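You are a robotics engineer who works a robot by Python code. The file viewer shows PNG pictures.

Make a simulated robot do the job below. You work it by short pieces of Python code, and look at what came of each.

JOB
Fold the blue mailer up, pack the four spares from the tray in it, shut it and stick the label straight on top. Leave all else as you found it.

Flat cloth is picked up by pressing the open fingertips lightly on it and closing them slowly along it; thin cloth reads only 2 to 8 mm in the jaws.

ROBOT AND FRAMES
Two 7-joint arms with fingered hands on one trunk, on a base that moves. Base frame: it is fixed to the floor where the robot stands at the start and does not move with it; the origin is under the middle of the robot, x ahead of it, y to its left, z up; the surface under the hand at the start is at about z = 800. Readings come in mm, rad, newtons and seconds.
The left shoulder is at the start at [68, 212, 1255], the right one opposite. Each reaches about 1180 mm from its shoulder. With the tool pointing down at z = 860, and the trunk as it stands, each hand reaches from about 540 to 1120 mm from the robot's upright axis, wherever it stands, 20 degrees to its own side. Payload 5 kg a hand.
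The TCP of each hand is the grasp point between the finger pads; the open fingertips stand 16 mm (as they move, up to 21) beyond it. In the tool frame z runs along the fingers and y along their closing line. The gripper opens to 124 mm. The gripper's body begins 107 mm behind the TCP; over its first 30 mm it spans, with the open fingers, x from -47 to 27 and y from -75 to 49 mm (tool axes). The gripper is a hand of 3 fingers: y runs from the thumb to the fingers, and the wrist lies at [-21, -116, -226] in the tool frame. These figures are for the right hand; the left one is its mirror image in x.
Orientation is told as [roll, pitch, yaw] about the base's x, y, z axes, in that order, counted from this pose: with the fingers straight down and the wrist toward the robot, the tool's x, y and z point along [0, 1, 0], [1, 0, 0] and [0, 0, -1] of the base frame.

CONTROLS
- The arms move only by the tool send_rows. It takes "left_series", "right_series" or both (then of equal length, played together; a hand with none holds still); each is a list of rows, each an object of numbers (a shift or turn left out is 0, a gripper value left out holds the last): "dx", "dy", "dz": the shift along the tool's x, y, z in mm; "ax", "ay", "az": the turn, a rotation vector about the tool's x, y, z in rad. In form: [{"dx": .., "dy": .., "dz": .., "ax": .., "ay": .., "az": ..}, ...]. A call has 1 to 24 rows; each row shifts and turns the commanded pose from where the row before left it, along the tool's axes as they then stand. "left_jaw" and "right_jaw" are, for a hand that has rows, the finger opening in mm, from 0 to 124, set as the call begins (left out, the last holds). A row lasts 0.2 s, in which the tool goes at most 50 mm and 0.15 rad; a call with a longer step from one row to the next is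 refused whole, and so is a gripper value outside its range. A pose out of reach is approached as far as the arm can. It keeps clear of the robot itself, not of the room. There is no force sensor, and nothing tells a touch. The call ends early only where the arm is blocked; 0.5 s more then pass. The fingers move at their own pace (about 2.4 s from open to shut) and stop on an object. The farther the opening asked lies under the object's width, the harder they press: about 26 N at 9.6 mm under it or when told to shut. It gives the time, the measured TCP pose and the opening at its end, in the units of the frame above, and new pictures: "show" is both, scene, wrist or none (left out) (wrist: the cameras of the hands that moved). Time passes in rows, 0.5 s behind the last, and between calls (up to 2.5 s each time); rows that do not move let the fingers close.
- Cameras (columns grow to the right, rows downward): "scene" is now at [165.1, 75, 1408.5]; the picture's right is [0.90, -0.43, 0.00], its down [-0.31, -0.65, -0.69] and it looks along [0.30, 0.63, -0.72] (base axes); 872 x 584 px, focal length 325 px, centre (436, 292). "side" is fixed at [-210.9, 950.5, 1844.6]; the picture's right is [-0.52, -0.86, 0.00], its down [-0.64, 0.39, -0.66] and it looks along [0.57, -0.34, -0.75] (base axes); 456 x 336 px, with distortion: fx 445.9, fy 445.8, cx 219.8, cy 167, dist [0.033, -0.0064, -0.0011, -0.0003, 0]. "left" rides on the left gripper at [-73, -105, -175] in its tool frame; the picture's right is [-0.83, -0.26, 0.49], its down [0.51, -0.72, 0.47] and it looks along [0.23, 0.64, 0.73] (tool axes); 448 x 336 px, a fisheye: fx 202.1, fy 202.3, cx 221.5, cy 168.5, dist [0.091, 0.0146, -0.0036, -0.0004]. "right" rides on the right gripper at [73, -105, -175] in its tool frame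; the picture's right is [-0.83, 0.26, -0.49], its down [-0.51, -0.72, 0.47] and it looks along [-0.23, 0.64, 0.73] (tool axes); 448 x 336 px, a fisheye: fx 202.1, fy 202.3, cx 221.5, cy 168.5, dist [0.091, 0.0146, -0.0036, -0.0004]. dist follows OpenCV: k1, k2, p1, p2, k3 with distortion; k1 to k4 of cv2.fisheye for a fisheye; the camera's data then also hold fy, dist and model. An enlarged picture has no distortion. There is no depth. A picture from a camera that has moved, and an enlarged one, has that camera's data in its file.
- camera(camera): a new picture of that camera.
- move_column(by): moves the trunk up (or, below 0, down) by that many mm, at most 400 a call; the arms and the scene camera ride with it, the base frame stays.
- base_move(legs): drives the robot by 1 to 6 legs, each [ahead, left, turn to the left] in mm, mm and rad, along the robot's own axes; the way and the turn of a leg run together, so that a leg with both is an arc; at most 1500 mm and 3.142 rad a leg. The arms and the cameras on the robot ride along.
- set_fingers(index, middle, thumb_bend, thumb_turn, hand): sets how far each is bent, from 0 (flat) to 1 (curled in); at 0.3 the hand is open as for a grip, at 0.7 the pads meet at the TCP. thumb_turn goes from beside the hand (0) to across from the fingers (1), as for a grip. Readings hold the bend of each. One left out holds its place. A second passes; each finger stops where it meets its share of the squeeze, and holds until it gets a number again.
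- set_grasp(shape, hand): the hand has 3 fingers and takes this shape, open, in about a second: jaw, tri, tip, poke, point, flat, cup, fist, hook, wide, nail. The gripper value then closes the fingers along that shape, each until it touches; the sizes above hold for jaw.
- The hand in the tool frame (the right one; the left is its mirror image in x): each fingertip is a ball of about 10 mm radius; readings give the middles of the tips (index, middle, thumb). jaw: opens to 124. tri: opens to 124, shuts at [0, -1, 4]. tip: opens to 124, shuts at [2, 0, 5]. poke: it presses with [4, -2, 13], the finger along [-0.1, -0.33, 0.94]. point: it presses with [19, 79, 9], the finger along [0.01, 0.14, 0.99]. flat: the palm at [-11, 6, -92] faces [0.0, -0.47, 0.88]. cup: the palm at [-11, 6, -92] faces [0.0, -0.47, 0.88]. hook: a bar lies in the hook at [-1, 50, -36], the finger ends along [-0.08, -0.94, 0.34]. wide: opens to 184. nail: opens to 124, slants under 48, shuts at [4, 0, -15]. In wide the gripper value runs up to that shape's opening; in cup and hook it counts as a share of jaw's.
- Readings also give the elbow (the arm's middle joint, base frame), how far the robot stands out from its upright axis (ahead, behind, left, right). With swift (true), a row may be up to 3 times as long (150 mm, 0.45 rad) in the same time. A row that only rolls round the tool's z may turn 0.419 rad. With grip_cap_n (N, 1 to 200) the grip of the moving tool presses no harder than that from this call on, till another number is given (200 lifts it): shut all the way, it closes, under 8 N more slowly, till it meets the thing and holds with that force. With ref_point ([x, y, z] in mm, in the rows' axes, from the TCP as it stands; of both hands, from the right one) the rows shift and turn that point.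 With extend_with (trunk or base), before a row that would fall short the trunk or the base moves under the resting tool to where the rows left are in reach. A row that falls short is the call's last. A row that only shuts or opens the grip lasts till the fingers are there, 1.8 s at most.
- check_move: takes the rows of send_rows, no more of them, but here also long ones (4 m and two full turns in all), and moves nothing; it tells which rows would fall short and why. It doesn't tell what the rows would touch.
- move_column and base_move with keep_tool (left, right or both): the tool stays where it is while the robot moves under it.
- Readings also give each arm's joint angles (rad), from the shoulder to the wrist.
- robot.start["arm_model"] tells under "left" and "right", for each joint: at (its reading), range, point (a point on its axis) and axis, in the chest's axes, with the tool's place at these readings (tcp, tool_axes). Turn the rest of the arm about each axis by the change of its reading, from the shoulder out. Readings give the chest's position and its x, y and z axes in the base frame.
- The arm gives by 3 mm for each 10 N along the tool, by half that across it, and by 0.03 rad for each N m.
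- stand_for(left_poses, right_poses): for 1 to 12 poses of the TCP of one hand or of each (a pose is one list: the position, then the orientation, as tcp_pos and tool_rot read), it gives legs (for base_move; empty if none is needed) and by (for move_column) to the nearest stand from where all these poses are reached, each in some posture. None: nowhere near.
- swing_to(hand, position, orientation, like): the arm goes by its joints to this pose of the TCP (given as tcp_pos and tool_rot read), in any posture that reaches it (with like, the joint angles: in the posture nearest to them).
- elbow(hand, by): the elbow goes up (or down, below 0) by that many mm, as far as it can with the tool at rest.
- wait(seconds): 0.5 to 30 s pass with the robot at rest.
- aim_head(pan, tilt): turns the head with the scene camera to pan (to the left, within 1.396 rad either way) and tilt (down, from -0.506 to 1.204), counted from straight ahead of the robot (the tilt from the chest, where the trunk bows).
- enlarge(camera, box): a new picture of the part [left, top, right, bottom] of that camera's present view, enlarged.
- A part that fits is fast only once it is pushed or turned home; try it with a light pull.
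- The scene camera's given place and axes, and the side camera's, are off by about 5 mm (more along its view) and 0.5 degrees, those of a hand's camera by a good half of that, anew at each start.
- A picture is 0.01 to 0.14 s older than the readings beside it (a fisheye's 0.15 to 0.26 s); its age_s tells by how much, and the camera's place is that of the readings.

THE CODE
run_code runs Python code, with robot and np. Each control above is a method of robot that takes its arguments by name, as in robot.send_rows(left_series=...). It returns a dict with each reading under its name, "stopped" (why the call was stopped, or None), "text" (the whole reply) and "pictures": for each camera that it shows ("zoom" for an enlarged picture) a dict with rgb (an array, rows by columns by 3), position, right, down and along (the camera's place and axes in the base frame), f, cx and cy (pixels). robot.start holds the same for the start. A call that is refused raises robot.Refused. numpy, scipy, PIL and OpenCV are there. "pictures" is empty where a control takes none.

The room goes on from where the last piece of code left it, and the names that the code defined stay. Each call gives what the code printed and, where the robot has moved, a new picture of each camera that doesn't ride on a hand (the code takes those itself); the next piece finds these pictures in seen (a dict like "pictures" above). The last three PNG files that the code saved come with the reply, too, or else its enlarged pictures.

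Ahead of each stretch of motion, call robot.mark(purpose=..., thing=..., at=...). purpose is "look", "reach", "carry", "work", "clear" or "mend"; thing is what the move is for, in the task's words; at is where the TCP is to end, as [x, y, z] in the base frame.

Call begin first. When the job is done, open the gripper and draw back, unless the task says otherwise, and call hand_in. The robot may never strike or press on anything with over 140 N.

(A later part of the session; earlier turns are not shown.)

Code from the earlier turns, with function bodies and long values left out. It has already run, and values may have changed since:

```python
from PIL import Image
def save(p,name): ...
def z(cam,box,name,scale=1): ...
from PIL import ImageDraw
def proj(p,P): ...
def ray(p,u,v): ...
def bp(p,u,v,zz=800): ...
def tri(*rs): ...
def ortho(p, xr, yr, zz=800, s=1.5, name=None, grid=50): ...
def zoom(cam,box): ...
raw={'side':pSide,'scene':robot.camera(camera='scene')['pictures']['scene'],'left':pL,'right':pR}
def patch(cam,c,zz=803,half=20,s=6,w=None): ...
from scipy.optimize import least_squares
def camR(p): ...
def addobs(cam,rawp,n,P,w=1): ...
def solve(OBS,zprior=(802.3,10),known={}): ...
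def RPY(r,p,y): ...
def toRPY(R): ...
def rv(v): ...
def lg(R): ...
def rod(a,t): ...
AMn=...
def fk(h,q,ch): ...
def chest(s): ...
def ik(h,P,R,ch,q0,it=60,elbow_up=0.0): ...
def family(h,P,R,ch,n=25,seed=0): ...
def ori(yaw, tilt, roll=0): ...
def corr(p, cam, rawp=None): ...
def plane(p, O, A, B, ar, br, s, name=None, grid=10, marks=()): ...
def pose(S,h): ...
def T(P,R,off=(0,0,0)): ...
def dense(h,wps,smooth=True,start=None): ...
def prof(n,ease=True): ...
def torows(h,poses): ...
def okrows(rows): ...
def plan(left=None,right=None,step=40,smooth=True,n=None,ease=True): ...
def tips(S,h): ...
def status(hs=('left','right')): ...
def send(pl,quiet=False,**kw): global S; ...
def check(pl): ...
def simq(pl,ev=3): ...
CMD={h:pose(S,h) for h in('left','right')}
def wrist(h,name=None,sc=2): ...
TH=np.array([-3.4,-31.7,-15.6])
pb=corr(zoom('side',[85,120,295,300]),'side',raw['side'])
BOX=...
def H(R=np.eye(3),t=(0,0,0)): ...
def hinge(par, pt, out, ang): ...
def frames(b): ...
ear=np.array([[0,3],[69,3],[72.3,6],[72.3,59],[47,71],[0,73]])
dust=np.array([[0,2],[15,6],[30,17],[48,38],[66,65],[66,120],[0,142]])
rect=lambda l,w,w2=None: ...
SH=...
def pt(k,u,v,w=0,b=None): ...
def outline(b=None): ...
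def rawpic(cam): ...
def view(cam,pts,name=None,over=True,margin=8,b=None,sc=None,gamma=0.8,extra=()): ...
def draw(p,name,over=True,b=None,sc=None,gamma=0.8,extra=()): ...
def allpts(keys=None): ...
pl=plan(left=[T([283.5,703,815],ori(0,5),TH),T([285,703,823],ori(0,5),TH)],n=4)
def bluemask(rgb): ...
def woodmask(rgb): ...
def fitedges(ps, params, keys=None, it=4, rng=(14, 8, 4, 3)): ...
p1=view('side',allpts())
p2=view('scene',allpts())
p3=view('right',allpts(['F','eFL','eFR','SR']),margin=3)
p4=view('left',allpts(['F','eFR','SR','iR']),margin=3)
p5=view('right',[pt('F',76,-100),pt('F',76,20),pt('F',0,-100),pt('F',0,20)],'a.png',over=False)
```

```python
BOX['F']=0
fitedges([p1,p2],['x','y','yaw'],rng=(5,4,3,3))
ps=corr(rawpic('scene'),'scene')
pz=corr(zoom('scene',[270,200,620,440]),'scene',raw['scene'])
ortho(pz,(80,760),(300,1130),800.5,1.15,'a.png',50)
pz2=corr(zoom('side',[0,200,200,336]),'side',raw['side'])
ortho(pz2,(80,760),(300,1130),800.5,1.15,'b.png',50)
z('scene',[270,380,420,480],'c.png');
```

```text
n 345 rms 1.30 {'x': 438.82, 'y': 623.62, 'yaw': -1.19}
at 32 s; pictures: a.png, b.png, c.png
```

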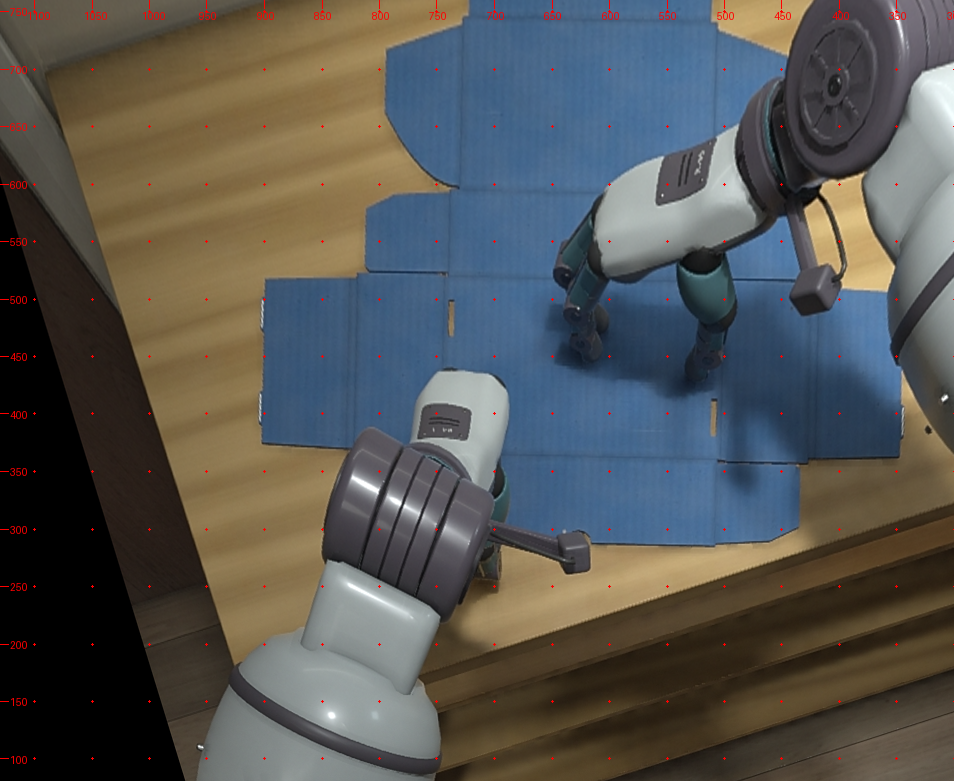

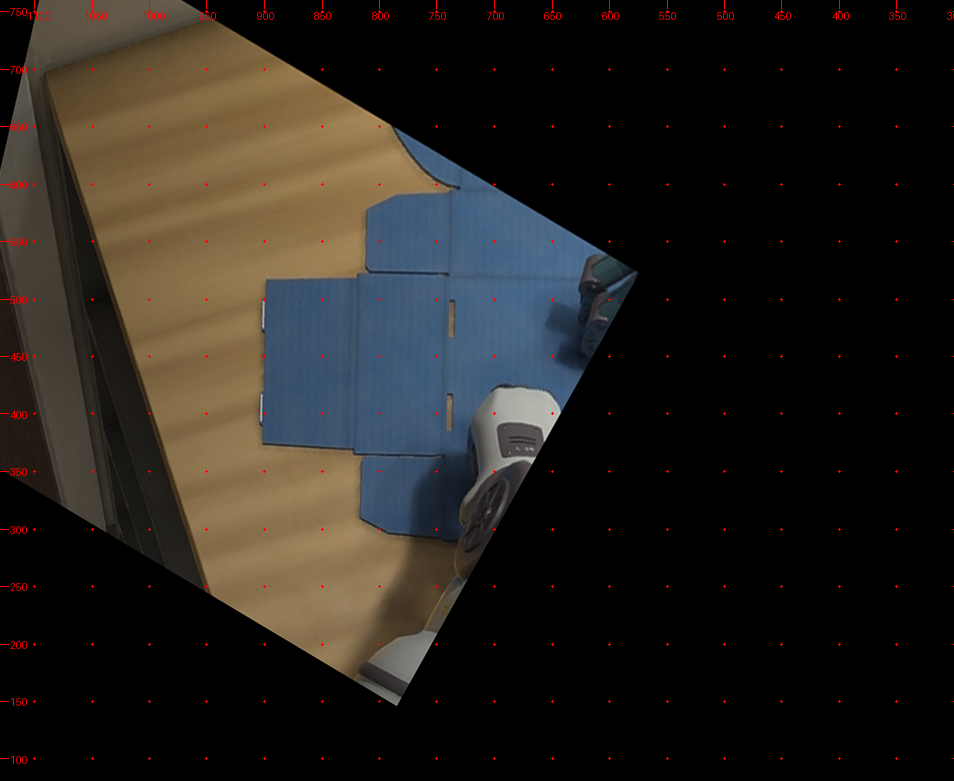

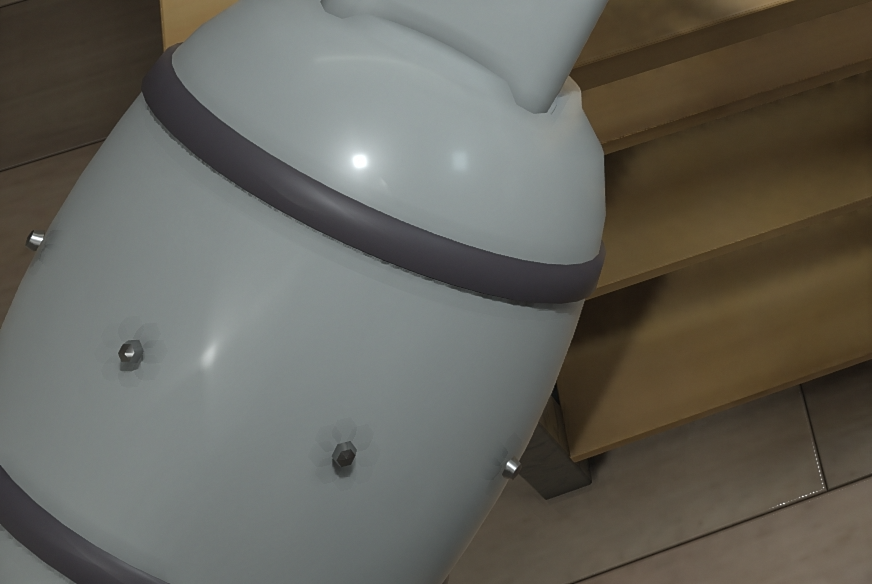

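```python
S=None
TC=np.array([124,908.]); TA=np.radians(17.8); E1=np.array([np.cos(TA),np.sin(TA)]); E2=np.array([-np.sin(TA),np.cos(TA)])
def boxat(e1,e2,yaw):
    b=dict(BOX); c=TC+e1*E1+e2*E2; b.update(x=c[0],y=c[1],yaw=yaw); return b
def BT(P,R,off=(0,0,0),b=None):
    # pose from the box frame (z counted from the table) of the tool point off
    b=b or BOX; Rz=rv([0,0,np.radians(b['yaw'])]); return T(Rz@np.array(P,float)+[b['x'],b['y'],800.5],Rz@R,off)
def toB(X,b=None):
    b=b or BOX; return (np.asarray(X,float)-[b['x'],b['y'],800.5])@rv([0,0,np.radians(b['yaw'])])
A=boxat(110,-100,17.8); Bp=boxat(78,-330,0)
def RB(a,dip=0):
    # left hand at the back wall: fingers outside, a = roll with the wall in degrees
    a=np.radians(a); w=np.array([-np.sin(a),0,np.cos(a)]); zt=np.array([0,-1.,0]); y=-w; R=np.stack([np.cross(y,zt),y,zt],1)
    return R@rv([np.radians(dip),0,0])
def wallpt(a,r,off=0,Y=120): a=np.radians(a); return np.array([77+r*np.cos(a)+off*np.sin(a),Y,1.5+r*np.sin(a)-off*np.cos(a)])
def chest_at(x,y,hd,up=100):
    t=up/100; pos=np.array([51.5-53.2*t,0,1264+105.5*t]); a=0.451-0.268*t; Rz=rv([0,0,np.radians(hd)])
    return (Rz@pos+[x,y,0],Rz@rv([0,a,0]))
fing=np.array([3,22,5.])
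keys=[('right','hold0',BT([-10,10,15],ori(60,0,20))),('right','holdA',BT([-10,10,15],ori(60,0,20),b=A)),
('left','back0',BT(wallpt(0,55,12),RB(0),fing,A)),('left','back45',BT(wallpt(45,55,12),RB(45),fing,A)),('left','back110',BT(wallpt(110,55,12),RB(90),fing,A)),
('left','front0',BT([-140,60,-12],ori(0,50),[0,-30,3],A)),('left','front110',BT([-70,60,55],ori(0,40),[0,-30,3],A)),
('left','ears',BT([0,170,45],ori(-90,0)@np.eye(3),b=A)),('left','pinchL',BT([0,115,20],ori(-90,0),b=Bp)),('right','pinchR',BT([0,-115,20],ori(90,0),b=Bp)),('right','flapR',BT([-60,-260,-12],ori(30,50),[0,-30,3],Bp))]
print(ori(60,0,20)[:,2])
for st in[(-370,690,10,100),(-330,690,12,100),(-330,690,12,40),(-300,680,15,100)]:
    ch=chest_at(*st); print(st)
    for h,n,(P,R) in keys:
        fam=family(h,P,R,ch,10); fam.sort(key=lambda f:-f[2])
        print(' ',n,len(fam),*( (fam[0][0],fam[0][1].round(),round(fam[0][2],2)) if fam else ()))
```

```text
[-0.3   0.17 -0.94]
(-370, 690, 10, 100)
  hold0 7 [ 1.07  0.58 -1.01  1.    1.71 -1.04 -0.67] [  57.  310. 1118.] 0.97
  holdA 8 [ 1.3   0.49 -1.61  1.37  1.86 -0.75 -0.49] [ 105.  361. 1172.] 0.89
  back0 7 [ 0.73  0.41 -0.3   0.99  1.44 -1.39  1.57] [-167. 1126. 1004.] 0.61
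  back45 9 [ 0.65  0.74 -0.76  1.33  2.01 -0.59  0.9 ] [-256. 1233. 1045.] 0.85
  back110 9 [ 0.28  0.32 -0.04  1.38  1.99 -0.81 -0.14] [-339. 1064.  917.] 0.73
  front0 8 [ 0.61  0.68 -1.52  1.96 -1.06 -1.52  1.82] [-276. 1201. 1008.] 0.48
  front110 8 [ 0.68  0.72 -1.32  2.07 -0.7  -1.4   1.6 ] [-252. 1219. 1034.] 0.44
  ears 8 [ 0.72  0.75 -0.68  1.61  1.43 -1.25 -1.  ] [-235. 1244. 1067.] 0.76
  pinchL 8 [ 0.96  0.27 -0.92  1.28  1.3  -1.3  -1.08] [ -69. 1060. 1045.] 0.67
  pinchR 9 [ 1.06  1.   -1.26  1.51  1.84 -0.92 -1.18] [ -24.  147. 1189.] 1.0
  flapR 9 [-0.2   0.7   0.06  1.68 -0.32  0.38  0.96] [-364.  163. 1013.] 0.84
(-330, 690, 12, 100)
  hold0 7 [ 1.    0.71 -1.02  1.2   1.7  -0.97 -0.57] [  79.  267. 1118.] 1.04
  holdA 8 [ 1.28  0.57 -1.62  1.51  1.76 -0.69 -0.36] [ 146.  340. 1173.] 0.94
  back0 7 [ 0.65  0.43 -0.3   1.11  1.43 -1.4   1.61] [-171. 1132.  989.] 0.61
  back45 8 [ 0.39  0.4  -0.13  1.42  1.44 -1.    1.01] [-270. 1106.  941.] 0.8
  back110 9 [ 0.22  0.32 -0.04  1.45  1.98 -0.83 -0.12] [-338. 1058.  913.] 0.72
  front0 7 [ 0.59  0.7  -1.57  2.   -1.1  -1.55  1.81] [-264. 1206. 1007.] 0.46
  front110 9 [ 0.03  0.34 -0.58  2.13  2.27  0.9  -2.07] [-427. 1032.  910.] 0.38
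  ears 8 [ 0.69  0.78 -0.7   1.7   1.43 -1.23 -0.97] [-231. 1256. 1068.] 0.77
  pinchL 8 [ 0.93  0.3  -0.98  1.4   1.3  -1.28 -1.02] [ -56. 1082. 1038.] 0.7
  pinchR 9 [ 0.65  0.99 -0.74  1.65  1.6  -1.07 -1.09] [ -40.  141. 1124.] 0.86
  flapR 8 [-0.34  0.64  0.17  1.75 -0.34  0.4   0.95] [-363.  170. 1019.] 0.76
(-330, 690, 12, 40)
  hold0 7 [ 1.43  0.88 -1.42  1.42  1.92 -0.8  -0.47] [ 123.  216. 1148.] 0.95
  holdA 8 [ 1.43  0.65 -1.51  1.7   1.61 -0.79 -0.18] [ 165.  313. 1112.] 0.81
  back0 7 [ 0.75  0.52 -0.31  1.37  1.49 -1.41  1.78] [-181. 1172.  926.] 0.6
  back45 10 [ 0.79  0.92 -0.83  1.64  1.96 -0.48  1.1 ] [-249. 1295. 1028.] 0.88
  back110 10 [ 0.3   0.42 -0.07  1.68  1.96 -0.72  0.04] [-351. 1100.  861.] 0.82
  front0 8 [-0.26 -0.01 -0.33  2.19  1.63  0.38 -1.82] [-560.  842.  886.] 0.33
  front110 8 [ 1.13  0.78 -1.67  2.3  -0.62 -1.67  1.68] [-140. 1263. 1038.] 0.21
  ears 9 [ 0.84  0.85 -0.63  1.86  1.45 -1.29 -0.86] [-219. 1283. 1021.] 0.65
  pinchL 9 [ 1.08  0.33 -0.92  1.59  1.27 -1.38 -0.88] [ -35. 1102.  971.] 0.62
  pinchR 7 [ 0.6   0.91 -0.36  1.82  1.48 -1.31 -0.99] [ -54.  152. 1016.] 0.69
  flapR 8 [-0.33  0.69  0.27  1.93 -0.31  0.33  1.  ] [-367.  146.  995.] 0.58
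(-300, 680, 15, 100)
  hold0 7 [ 0.95  0.81 -1.03  1.35  1.69 -0.9  -0.48] [ 104.  231. 1125.] 1.11
  holdA 8 [ 1.28  0.64 -1.66  1.62  1.67 -0.63 -0.24] [ 187.  327. 1179.] 0.9
  back0 7 [ 0.67  0.5  -0.46  1.16  1.56 -1.33  1.62] [-172. 1155. 1002.] 0.67
  back45 8 [ 0.38  0.4  -0.15  1.45  1.45 -1.02  1.  ] [-268. 1095.  938.] 0.8
  back110 9 [ 0.2   0.33 -0.06  1.48  1.98 -0.85 -0.12] [-335. 1048.  913.] 0.73
  front0 9 [ 0.61  0.71 -1.64  2.03 -1.13 -1.56  1.83] [-260. 1205. 1013.] 0.45
  front110 9 [-0.02  0.35 -0.58  2.16  2.27  0.86 -2.09] [-437. 1012.  913.] 0.35
  ears 8 [ 0.68  0.78 -0.71  1.73  1.43 -1.25 -0.98] [-233. 1249. 1066.] 0.76
  pinchL 8 [ 0.89  0.3  -0.97  1.46  1.27 -1.31 -1.01] [ -57. 1079. 1026.] 0.69
  pinchR 8 [ 0.33  0.87 -0.32  1.76  1.42 -1.24 -1.04] [ -57.  154. 1058.] 0.75
  flapR 8 [-0.45  0.55  0.27  1.81 -0.4   0.42  0.96] [-363.  175. 1021.] 0.7
at 32 s; pictures: none, as the robot has not moved
```

```python
JAW={'right':np.array([[8.7,71.1,4.4],[-15.5,71.9,4.4],[-0.2,-72,1.9]]),'left':np.array([[-8.8,70.3,4.2],[15.9,70.2,4.7],[-0.3,-72.8,2.1]])}
def holdpose(h,X,Y,yaw,roll,press,tp=None,b=None,zs=15.0):
    tp=JAW[h] if tp is None else np.array(tp)
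    best=min(np.arange(-10,10,0.05),key=lambda t:abs(min((ori(yaw,t,roll)@tp[0])[2],(ori(yaw,t,roll)@tp[1])[2])-(ori(yaw,t,roll)@tp[2])[2]))
    R=ori(yaw,best,roll); zt_=(R@tp[2])[2]
    return BT([X,Y,zs-press-zt_],R,b=b)
robot.mark(purpose='mend',thing='blue mailer: new hold to slide it to the table corner',at=[430,632,830])
Pr,Rr=CMD['right']
pl=plan(left=[T([275,730,860],ori(-10,5)),T([270,850,910],ori(-30,5))],right=[(Pr+[0,5,17],Rr),holdpose('right',-5,10,62,-15,-14)],n=7)
send(pl,right_jaw=124,left_jaw=70)
c,s=np.cos(-0.007),np.sin(-0.007); d=np.array([-330+211.5,690-619.4])
S=robot.base_move(legs=[[c*d[0]+s*d[1],-s*d[0]+c*d[1],np.radians(12)+0.007]],keep_tool='right'); print(S['stopped'],S['robot x, y, heading'])
status()
```

```text
left P [267.2 850.4 907.5] err [-2.8  0.4 -2.5] [ 0.1 -0.2  0.4] gap 70.5 bend [0.48, 0.93, 0.5, 1.0] elb [-211.8, 1151.9, 1008.7] 
   tips [[306.2, 828.2, 908.3], [265.8, 866.6, 963.6], [228.3, 874.0, 900.0]] tool [[0.0, 44.8, 3.2], [13.6, -4.2, -56.7], [1.3, -46.0, 3.4]] 
   q [0.023, 0.742, -0.119, 2.306, 0.695, -1.152, 0.068]
right P [433.9 633.6 835.5] err [-0.1 -0.1  1.9] [ 0.1 -0.3  0. ] gap 117.3 bend [0.3, 0.3, 0.34, 0.97] elb [36.1, 228.6, 984.2] 
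   tips [[461.1, 700.3, 831.7], [482.7, 687.9, 837.4], [399.8, 570.1, 830.2]] tool [[9.5, 71.4, 4.1], [-16.0, 71.1, 5.1], [0.2, -72.2, 2.7]] 
   q [0.679, 0.435, -0.827, 1.782, 0.585, -1.066, -0.291]
None [-335.7, 676.5, 0.21]
left P [  82.  1004.1  907. ] err [-188.   154.1   -3. ] [ 0.  -0.2 12.8] gap 70.5 bend [0.48, 0.93, 0.5, 1.0] elb [-449.5, 1197.0, 1008.9] 
   tips [[124.9, 990.8, 907.9], [77.1, 1019.7, 963.1], [38.9, 1018.8, 899.4]] tool [[0.0, 44.8, 3.2], [13.6, -4.2, -56.7], [1.3, -46.0, 3.4]] 
   q [0.023, 0.742, -0.12, 2.306, 0.695, -1.154, 0.068]
right P [433.9 633.6 835.4] err [-0.1 -0.1  1.8] [ 0.  -0.1  0.2] gap 117.3 bend [0.3, 0.3, 0.34, 0.97] elb [-0.0, 261.9, 1034.1] 
   tips [[461.0, 700.4, 831.4], [482.6, 688.0, 837.1], [399.9, 570.0, 830.3]] tool [[9.5, 71.4, 4.1], [-16.0, 71.1, 5.1], [0.2, -72.2, 2.7]] 
   q [0.71, 0.632, -0.668, 1.597, 0.798, -0.944, -0.403]
at 39 s; pictures: scene, side
```

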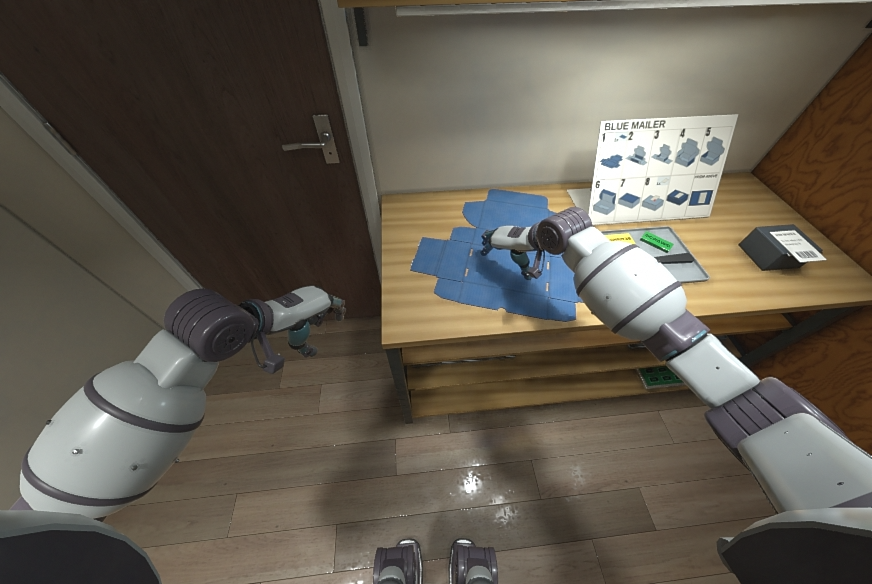

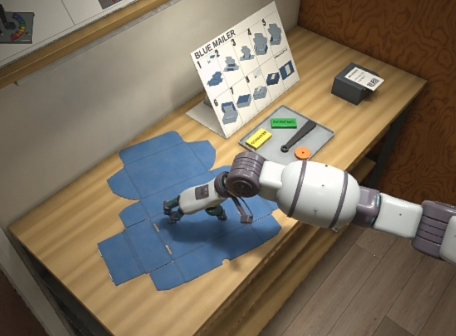

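```python
def sync(*hs):
    for h in hs or('left','right'): CMD[h]=pose(S,h)
sync()
def mixb(a,b,t):
    c=dict(a)
    for k in('x','y','yaw'): c[k]=a[k]+(b[k]-a[k])*t
    return c
tp=S['right_fingertips']
robot.mark(purpose='reach',thing='floor of the mailer',at=holdpose('right',-5,10,62,-15,4,tp)[0].round().tolist())
send(plan(right=[holdpose('right',-5,10,62,-15,4,tp)],n=3))
B0=dict(BOX); mid=mixb(B0,A,0.75)
wp=[holdpose('right',-5,10,62,-15,4,tp,mixb(B0,A,t)) for t in(0.25,0.5,0.75)]
robot.mark(purpose='carry',thing='blue mailer, to the table corner',at=wp[-1][0].round().tolist())
pl=plan(right=wp,step=18); check(pl)
send(pl); BOX.update(mid)
p1=view('side',allpts(),'a.png'); p2=view('scene',allpts(),'b.png',margin=25)
```

```text
right P [434.3 634.8 816.8] err [0.3 1.1 0.8] [ 0.1  0.1 -0.2] gap 117.3 bend [0.3, 0.3, 0.34, 0.98] elb [0.5, 265.1, 1030.0] 
   tips [[463.2, 700.2, 813.5], [483.4, 688.9, 817.9], [400.8, 570.0, 812.8]] tool [[7.5, 71.1, 3.4], [-16.0, 71.1, 5.1], [-1.5, -73.0, 2.5]] 
   q [0.705, 0.618, -0.677, 1.564, 0.787, -0.927, -0.41]
12 rows: every row is in reach
right fingertips at the last pose, as now bent (base frame): [[310.0, 870.0, 812.0], [333.0, 864.0, 817.0], [281.0, 729.0, 812.0]]
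right P [298.3 800.3 817.9] err [1.2 1.  1.9] [-0.4  0.1  0.1] gap 109.8 bend [0.31, 0.3, 0.38, 0.97] elb [-11.4, 325.8, 990.4] 
   tips [[308.8, 871.1, 814.8], [332.3, 864.9, 818.5], [280.0, 733.7, 813.7]] tool [[8.4, 71.1, 2.4], [-16.0, 71.1, 5.1], [1.8, -69.1, 2.5]] 
   q [0.67, 0.482, -0.822, 1.763, 0.651, -1.033, -0.361]
at 47 s; pictures: scene, side, a.png, b.png
```

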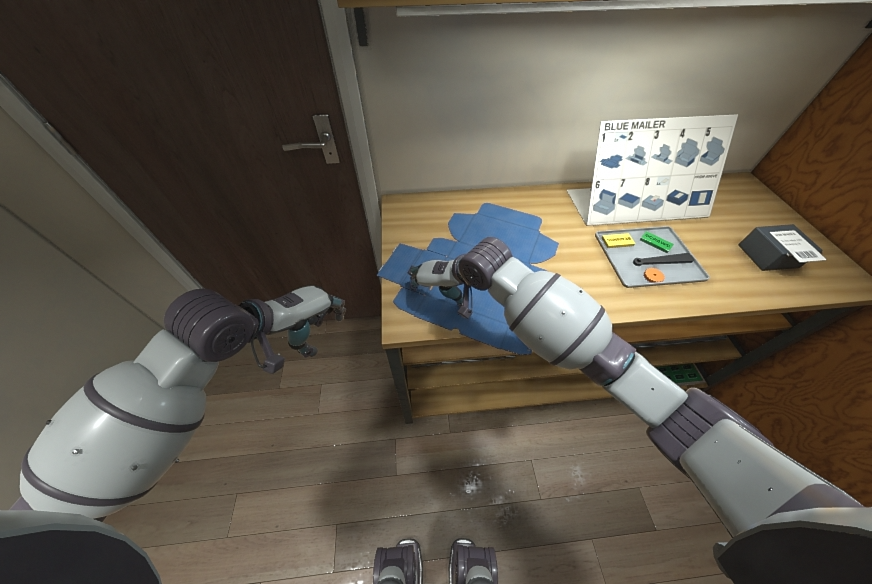

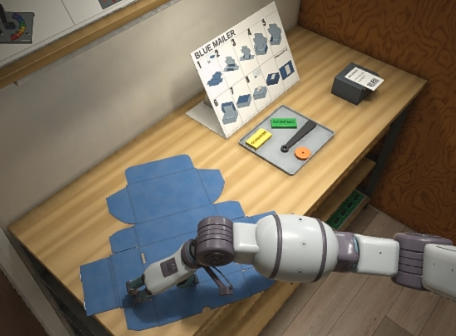

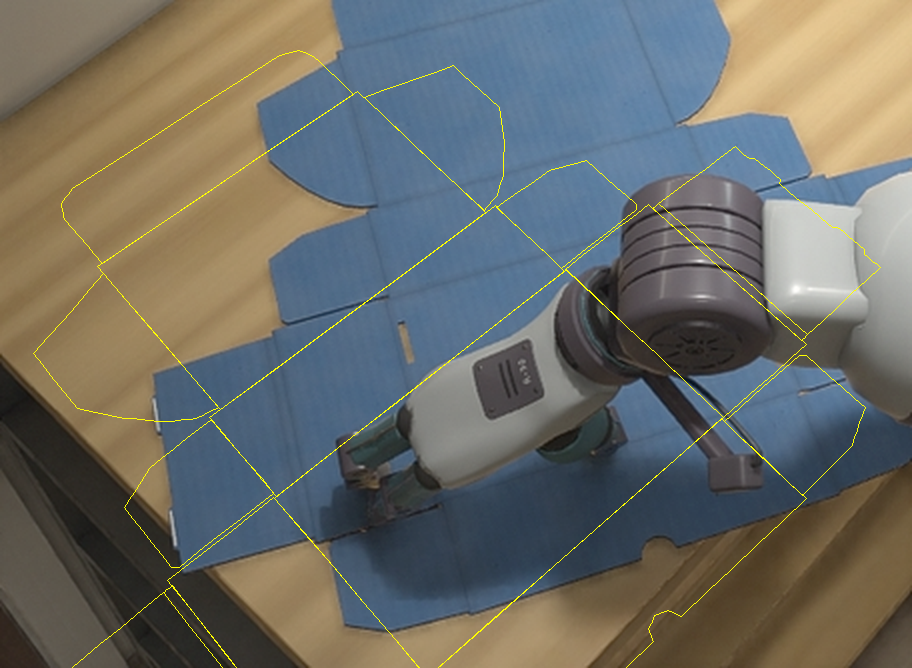

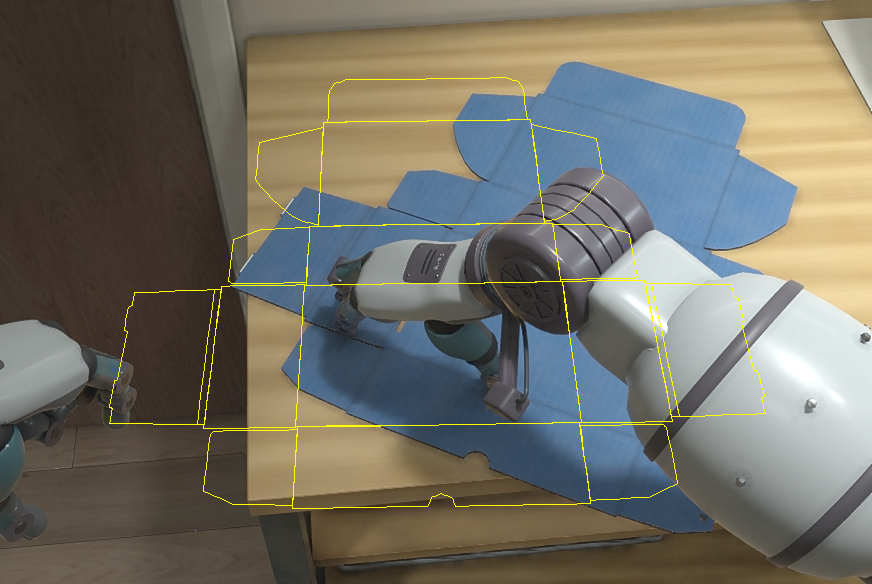

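```python
def px(p,u,v): return ((u+0.5)/p['sc']-0.5,(v+0.5)/p['sc']-0.5)
def fitpts(obs,params,verbose=True):
    def res(x):
        b=dict(BOX); b.update(zip(params,x)); f=frames(b); r=[]
        for p,uv,k,q in obs:
            X=(f[k]@[q[0],q[1],q[2] if len(q)>2 else 0,1])[:3]; o,d=ray(p,*px(p,*uv)); r+=list(np.cross(X-o,d))
        return np.array(r)
    s=least_squares(res,[BOX[k] for k in params]); BOX.update(zip(params,[round(float(v),2) for v in s.x]))
    if verbose: print({k:BOX[k] for k in params},'res',np.linalg.norm(s.fun.reshape(-1,3),axis=1).round(1))
fitpts([(p1,(154,373),'iL',(73.5,-71)),(p1,(183,571),'iL',(73.5,71)),(p1,(258,103),'dL',(66,-120)),(p2,(797,187),'dR',(66,120)),(p2,(303,187),'iL',(73.5,-71)),(p2,(233,284),'iL',(73.5,71))],['x','y','yaw'])
fitedges([p1,p2],['x','y','yaw'],rng=(6,4,3,3))
p2=view('scene',allpts(),'a.png',margin=15)
print(toB(tips(S,'right')))
```

```text
{'x': 348.89, 'y': 704.93, 'yaw': -12.05} res [1.1 0.6 1.3 0.9 1.2 2.2]
n 323 rms 1.25 {'x': 348.15, 'y': 704.49, 'yaw': -11.9}
[[-72.81 154.91  14.26]
 [-48.57 153.75  17.97]
 [-72.74  14.56  13.21]]
at 50 s; pictures: a.png
```

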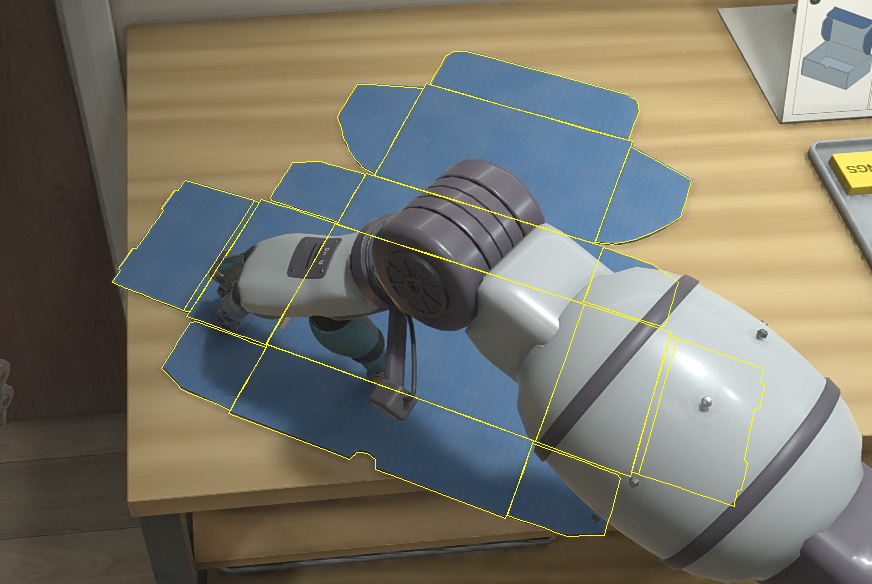

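```python
def jawtips(gap,h):
    a=gap/2+10; s=1 if h=='right' else -1
    return np.array([[8.3*s,a,4.7],[-16*s,a,5.2],[0,-a-0.5,3]])
def digit(base,tip,l1,l2,sgn):
    d=tip-base; L=np.linalg.norm(d); u=d/L; L=min(L,l1+l2-0.01); a=(l1*l1-l2*l2+L*L)/(2*L); hh=np.sqrt(max(l1*l1-a*a,0))
    n=np.array([0,u[2],-u[1]])*sgn; n/=np.linalg.norm(n); return base+u*a+n*hh
def spheres(h,tp):
    s=1 if h=='right' else -1; tp=np.array(tp,float); out=[]
    def cap(a,b,r1,r2,n,lab):
        for t in np.linspace(0,1,n): out.append((*(np.array(a)*(1-t)+np.array(b)*t),r1+(r2-r1)*t,lab))
    for i,bx in((0,15*s),(1,-14*s)):
        b=np.array([bx,42,-88.]); m=digit(b,tp[i],52,45,1); cap(b,m,13,12,5,i); cap(m,tp[i],12,10,5,i)
    b=np.array([3*s,-33,-112.]); m=digit(b,tp[2],55,65,-1); cap(b,m,22,18,4,2); cap(m,tp[2],13,11,7,2)
    for x in(12*s,-15*s): cap([x,32,-98],[x-6*s,-45,-145],19,24,5,3)
    cap([-21*s,-65,-160],[-21*s,-116,-226],38,52,3,4); cap([73*s,-105,-175],[20*s,-100,-185],24,12,3,5)
    return np.array(out)
LAB=['index','middle','thumb','palm','wrist','cam','forearm','upper']
def body(h,P,R,tp,q=None):
    sp=spheres(h,tp); sp[:,:3]=sp[:,:3]@R.T+P
    if q is not None:
        pts=fk(h,q,chest(S))[2]; ex=[(*(pts[5]*(1-t)+pts[3]*t),r,6) for t,r in((.15,45),(.3,65),(.42,72),(.55,55),(.7,45),(.85,45),(1,55))]+[(*(pts[3]*(1-t)+pts[1]*t),60,7) for t in(.25,.5)]
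        sp=np.vstack([sp,ex])
    return sp
def polydist(sh,q):
    d=np.full(len(q),1e9); ins=np.zeros(len(q),bool)
    for a,b in zip(sh,np.roll(sh,-1,0)):
        e=b-a; t=np.clip((q-a)@e/(e@e),0,1); d=np.minimum(d,np.linalg.norm(q-a-t[:,None]*e,axis=1))
        ins^=((a[1]>q[:,1])!=(b[1]>q[:,1]))&(q[:,0]<(e[0])*(q[:,1]-a[1])/(e[1]+1e-9)+a[0])
    return np.where(ins,0,d)
def boxdist(sp,b=None):
    out={}
    for k,M in frames(b or BOX).items():
        l=(sp[:,:3]-M[:3,3])@M[:3,:3]; d=np.hypot(polydist(SH[k],l[:,:2]),l[:,2])-sp[:,3]-1.2; i=d.argmin(); out[k]=(d[i],LAB[int(sp[i,4])])
    return out
def tabledist(sp):
    a=(sp[:,:2]-TC)@E1; b=(sp[:,:2]-TC)@E2; dz=sp[:,2]-800.5
    d=np.linalg.norm(np.maximum(np.c_[-a,b,dz],0),axis=1)-sp[:,3]; i=d.argmin(); return d[i],LAB[int(sp[i,4])]
def audit(pl,tp=None,boxes=None,thr=12,ev=1,showq=True):
    tp={h:(tp or {}).get(h,S[h+'_fingertips']) for h in('left','right')}; qs=simq(pl,0); n=len(next(iter(pl.values())))
    for i in list(range(0,n-1,ev))+[n-1]:
        B={}
        for h in('left','right'):
            P,R=pl[h][i] if h in pl else CMD[h]; t=tp[h](i) if callable(tp[h]) else tp[h]
            B[h]=body(h,P,R,t,qs[h][i] if h in pl else np.array(S[h+'_joint angles']))
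        D=np.linalg.norm(B['left'][:,None,:3]-B['right'][None,:,:3],axis=2)-B['left'][:,None,3]-B['right'][None,:,3]; a,b=np.unravel_index(D.argmin(),D.shape)
        msg=[]
        if D.min()<40: msg.append('hands %.0f %s/%s'%(D.min(),LAB[int(B['left'][a,4])],LAB[int(B['right'][b,4])]))
        for h in B:
            if h in pl or boxes:
                d,l=tabledist(B[h])
                if d<thr: msg.append('%s table %.0f %s'%(h[0],d,l))
                msg+=['%s %s %.0f %s'%(h[0],k,d,l) for k,(d,l) in boxdist(B[h],boxes[i] if boxes else None).items() if d<thr]
        if msg: print(i,'; '.join(msg))
    if showq:
        for h in pl:
            q=np.array(qs[h]); rg=AMn[h]['rg']; mg=np.minimum(q-rg[:,0],rg[:,1]-q).min(0); print(h,'q end',q[-1],'min margin',mg.min().round(2),'j',mg.argmin()+1,'elb',fk(h,q[-1],chest(S))[2][3].round())
def frontpt(a,r,off,Y): a=np.radians(a); return np.array([-77-r*np.cos(a)-off*np.sin(a),Y,1.5+r*np.sin(a)-off*np.cos(a)])
tR=jawtips(60,'right'); tL=jawtips(90,'left')
Pr,Rr=CMD['right']
preF=BT([-178,-100,-22],ori(15,55),tR[2])
pl=plan(right=[(Pr+[0,-10,35],Rr),BT([-140,-85,70],ori(35,25),tR[2]),BT([-185,-100,15],ori(15,50),tR[2]),preF],
        left=[T([110,990,915],ori(-25,5)),T([230,900,900],ori(-60,0)),holdpose('left',10,45,-75,0,-22,tL),holdpose('left',10,45,-75,0,-12,tL)])
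check(pl); audit(pl,{'left':tL,'right':tR})
```

```text
14 rows: every row is in reach
left fingertips at the last pose, as now bent (base frame): [[370.0, 701.0, 830.0], [380.0, 753.0, 889.0], [366.0, 792.0, 828.0]]
right fingertips at the last pose, as now bent (base frame): [[218.0, 656.0, 869.0], [221.0, 631.0, 868.0], [136.0, 644.0, 756.0]]
left q end [ 0.95  0.18 -0.79  1.17  1.23 -1.37 -1.15] min margin 0.23 j 4 elb [ -33. 1021. 1043.]
right q end [-0.35 -0.37  0.08  1.96 -0.53  0.23  0.24] min margin 0.03 j 2 elb [-503.  600.  963.]
at 52 s; pictures: scene, side
```

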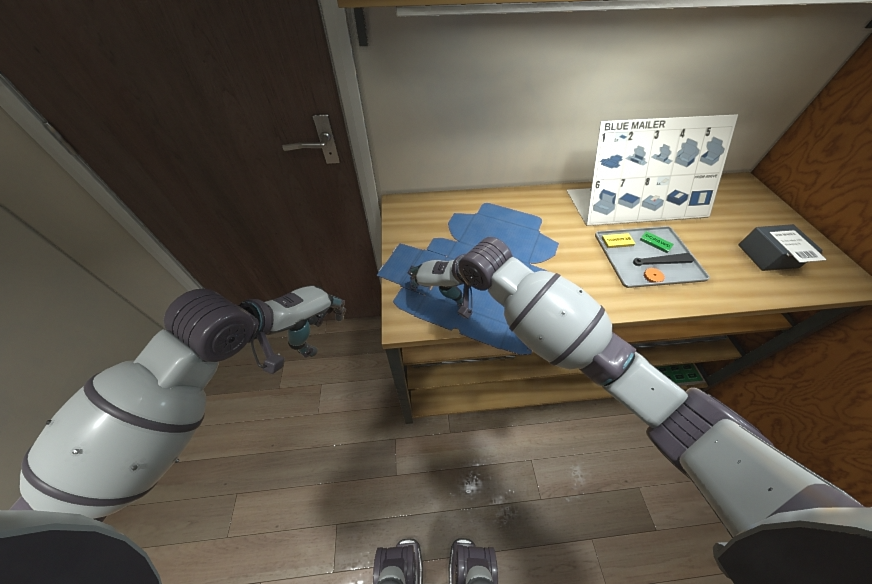

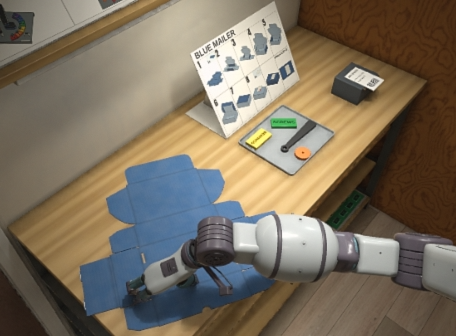

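```python
robot.mark(purpose='reach',thing='front wall of the mailer',at=[175,650,810])
S=robot.set_grasp(shape='jaw',hand='left')
preF=BT([-175,-103,-20],ori(28,48),tR[2])
pl=plan(right=[(Pr+[0,-10,35],Rr),BT([-140,-90,70],ori(40,22),tR[2]),BT([-183,-105,15],ori(28,44),tR[2]),preF],
        left=[T([110,990,915],ori(-25,5)),T([230,900,900],ori(-60,0)),holdpose('left',10,45,-75,0,-25,tL),holdpose('left',10,45,-75,0,-8,tL)])
audit(pl,{'left':tL,'right':tR})
send(pl,left_jaw=90,right_jaw=60)
p2=view('scene',allpts(),'a.png',margin=15)
draw(corr(rawpic('left'),'left'),'b.png'); draw(corr(rawpic('right'),'right'),'c.png')
```

```text
13 l floor 9 thumb
left q end [ 0.95  0.18 -0.79  1.16  1.23 -1.37 -1.15] min margin 0.23 j 4 elb [ -34. 1020. 1042.]
right q end [-0.32  0.03 -0.1   2.04 -0.53 -0.06  0.51] min margin 0.25 j 4 elb [-469.  424.  930.]
left P [368.1 745.1 827.7] err [ 0.9 -1.4  0.1] [ 0.2 -0.1 -0.2] gap 92.9 bend [0.41, 0.41, 0.4, 0.99] elb [-32.9, 1017.7, 1040.9] 
   tips [[362.0, 690.7, 823.7], [386.5, 690.4, 823.3], [365.9, 799.6, 823.2]] tool [[-8.9, 53.9, 4.8], [15.6, 55.5, 5.3], [0.6, -54.6, 3.6]] 
   q [0.949, 0.178, -0.784, 1.166, 1.22, -1.374, -1.155]
right P [182.1 648.2 812.1] err [ 2.5  1.5 -0.5] [-0.1  0.3  0.2] gap 59.9 bend [0.51, 0.5, 0.5, 1.0] elb [-465.9, 424.4, 927.8] 
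   tips [[208.7, 665.0, 838.1], [216.3, 641.5, 838.8], [157.9, 640.9, 779.4]] tool [[8.7, 39.6, 4.8], [-16.0, 40.6, 4.9], [-0.2, -41.2, 3.3]] 
   q [-0.316, 0.028, -0.101, 2.039, -0.478, -0.065, 0.457]
at 59 s; pictures: scene, side, a.png, b.png, c.png
```

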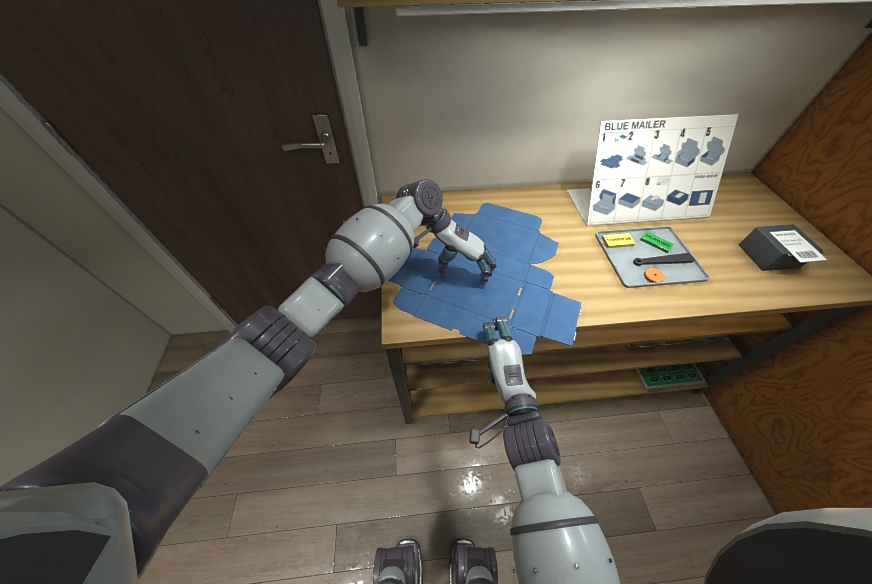

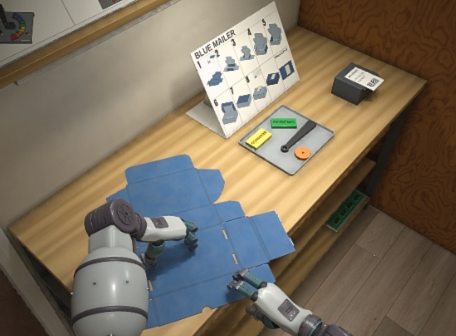

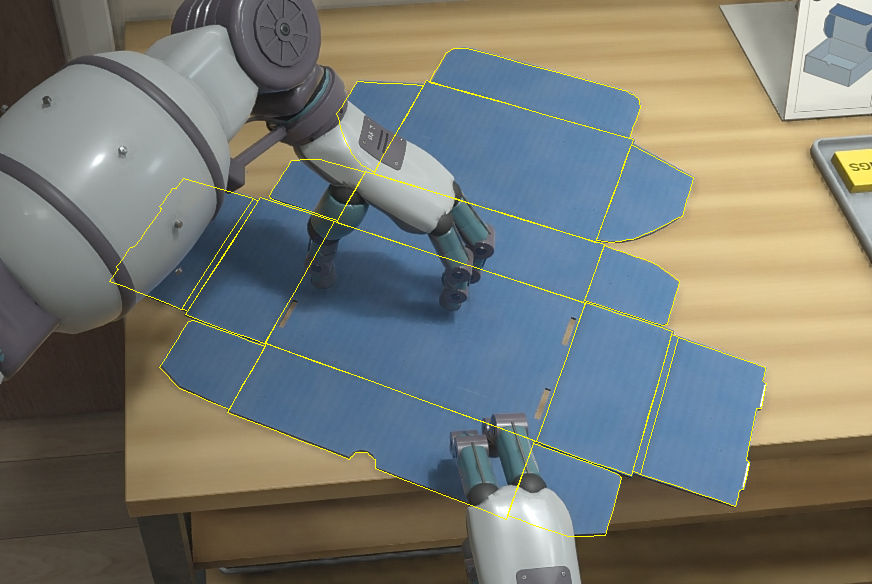

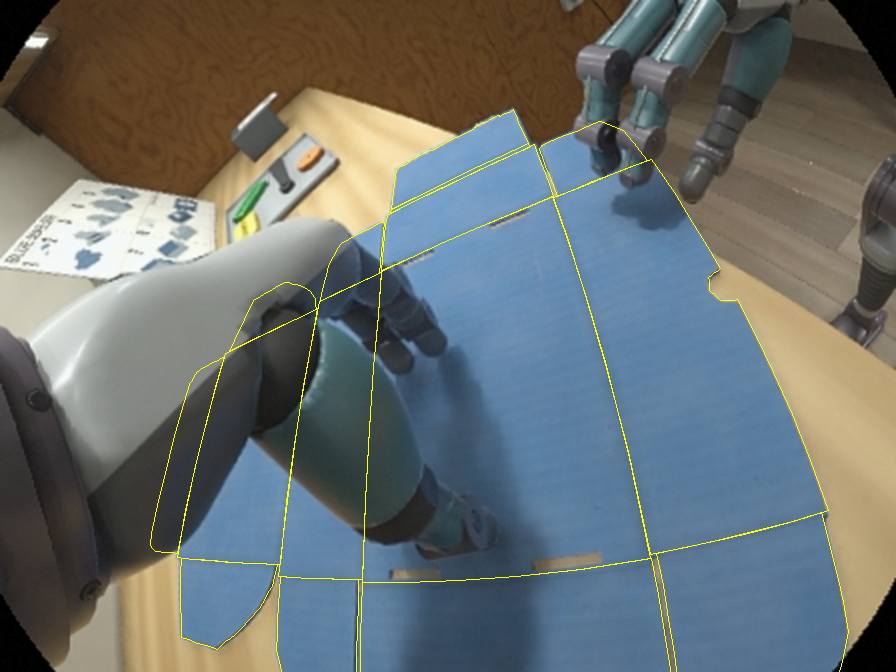

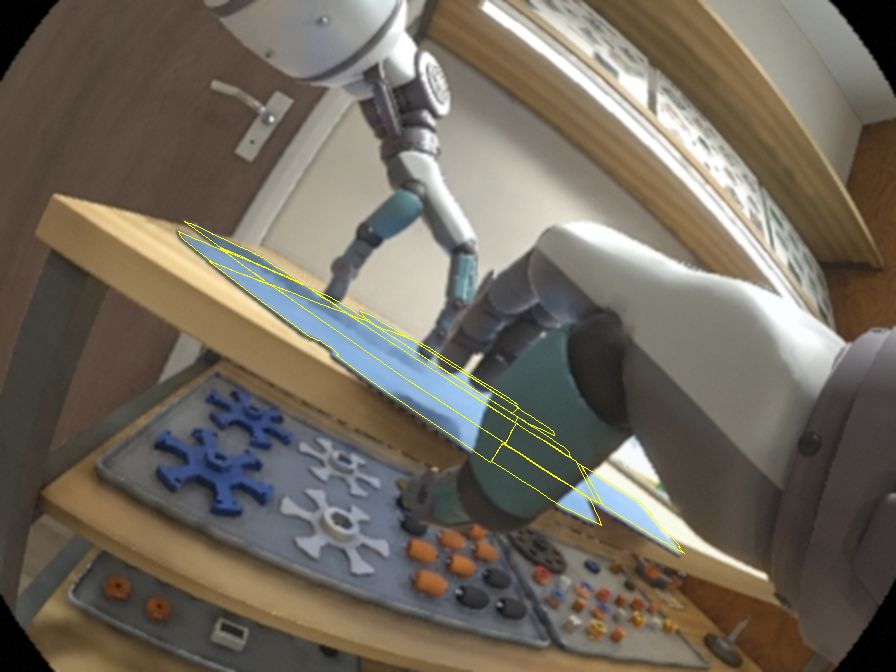

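```python
sync()
tL=np.array(S['left_fingertips']); tR=np.array(S['right_fingertips'])
robot.mark(purpose='reach',thing='front wall of the mailer',at=[212,640,812])
send(plan(left=[holdpose('left',10,45,-75,0,7,tL)],right=[BT([-141,-103,-19],ori(28,48),tR[2])],n=4))
def fpose(a,r=60,Y=-100): return BT(frontpt(a,r,12,Y),ori(28-18*a/110,48-26*max(a,0)/110),tR[2])
robot.mark(purpose='work',thing='front wall of the mailer',at=fpose(60)[0].round().tolist())
pl=plan(right=[fpose(a,62-a*0.1) for a in range(0,61,15)],step=14)
send(pl); status(('left',)); BOX['F']=60
p2=view('scene',allpts(),'a.png',margin=15)
draw(corr(rawpic('left'),'left'),'b.png'); draw(corr(rawpic('right'),'right'),'c.png')
```

```text
left P [365.9 746.2 818.3] err [-1.3 -0.3  5.3] [0.2 0.1 0.1] gap 91.1 bend [0.42, 0.41, 0.4, 0.99] elb [-34.3, 1016.6, 1037.0] 
   tips [[359.5, 692.1, 814.1], [384.6, 691.6, 813.6], [363.2, 801.8, 813.6]] tool [[-9.4, 53.6, 4.9], [15.6, 55.5, 5.3], [0.4, -55.7, 4.0]] 
   q [0.946, 0.173, -0.785, 1.147, 1.215, -1.365, -1.162]
right P [209.8 639.3 813.9] err [-3.2 -0.6 -0.4] [ 0.2 -0.3 -0.3] gap 59.9 bend [0.51, 0.5, 0.5, 1.0] elb [-439.5, 416.0, 916.2] 
   tips [[236.2, 655.8, 840.3], [243.6, 632.2, 841.0], [185.9, 632.4, 780.9]] tool [[8.7, 39.6, 4.8], [-16.0, 40.6, 4.9], [-0.2, -41.2, 3.3]] 
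   q [-0.262, 0.052, -0.089, 2.005, -0.457, -0.08, 0.468]
right P [243.6 631.6 869.9] err [-3.2 -2.6 -0.3] [-0.  -0.5 -0.4] gap 60.6 bend [0.51, 0.5, 0.51, 1.0] elb [-366.4, 399.4, 901.3] 
   tips [[277.9, 643.9, 888.2], [281.4, 619.4, 888.7], [211.5, 626.8, 843.0]] tool [[8.7, 39.6, 4.8], [-16.0, 40.6, 4.9], [-1.4, -41.9, 4.0]] 
   q [-0.112, 0.127, -0.199, 2.171, -0.463, -0.705, 0.532]
left P [367.2 747.6 819.7] err [-0.   1.1  6.7] [-0.2 -0.1  0.4] gap 89.4 bend [0.42, 0.42, 0.41, 0.99] elb [-35.6, 1015.5, 1036.8] 
   tips [[362.7, 693.2, 815.7], [386.4, 695.1, 816.2], [364.0, 802.5, 815.8]] tool [[-7.9, 53.9, 5.0], [15.9, 53.5, 4.5], [0.2, -55.1, 2.9]] 
   q [0.944, 0.175, -0.78, 1.148, 1.22, -1.36, -1.164]
at 62 s; pictures: scene, side, a.png, b.png, c.png
```

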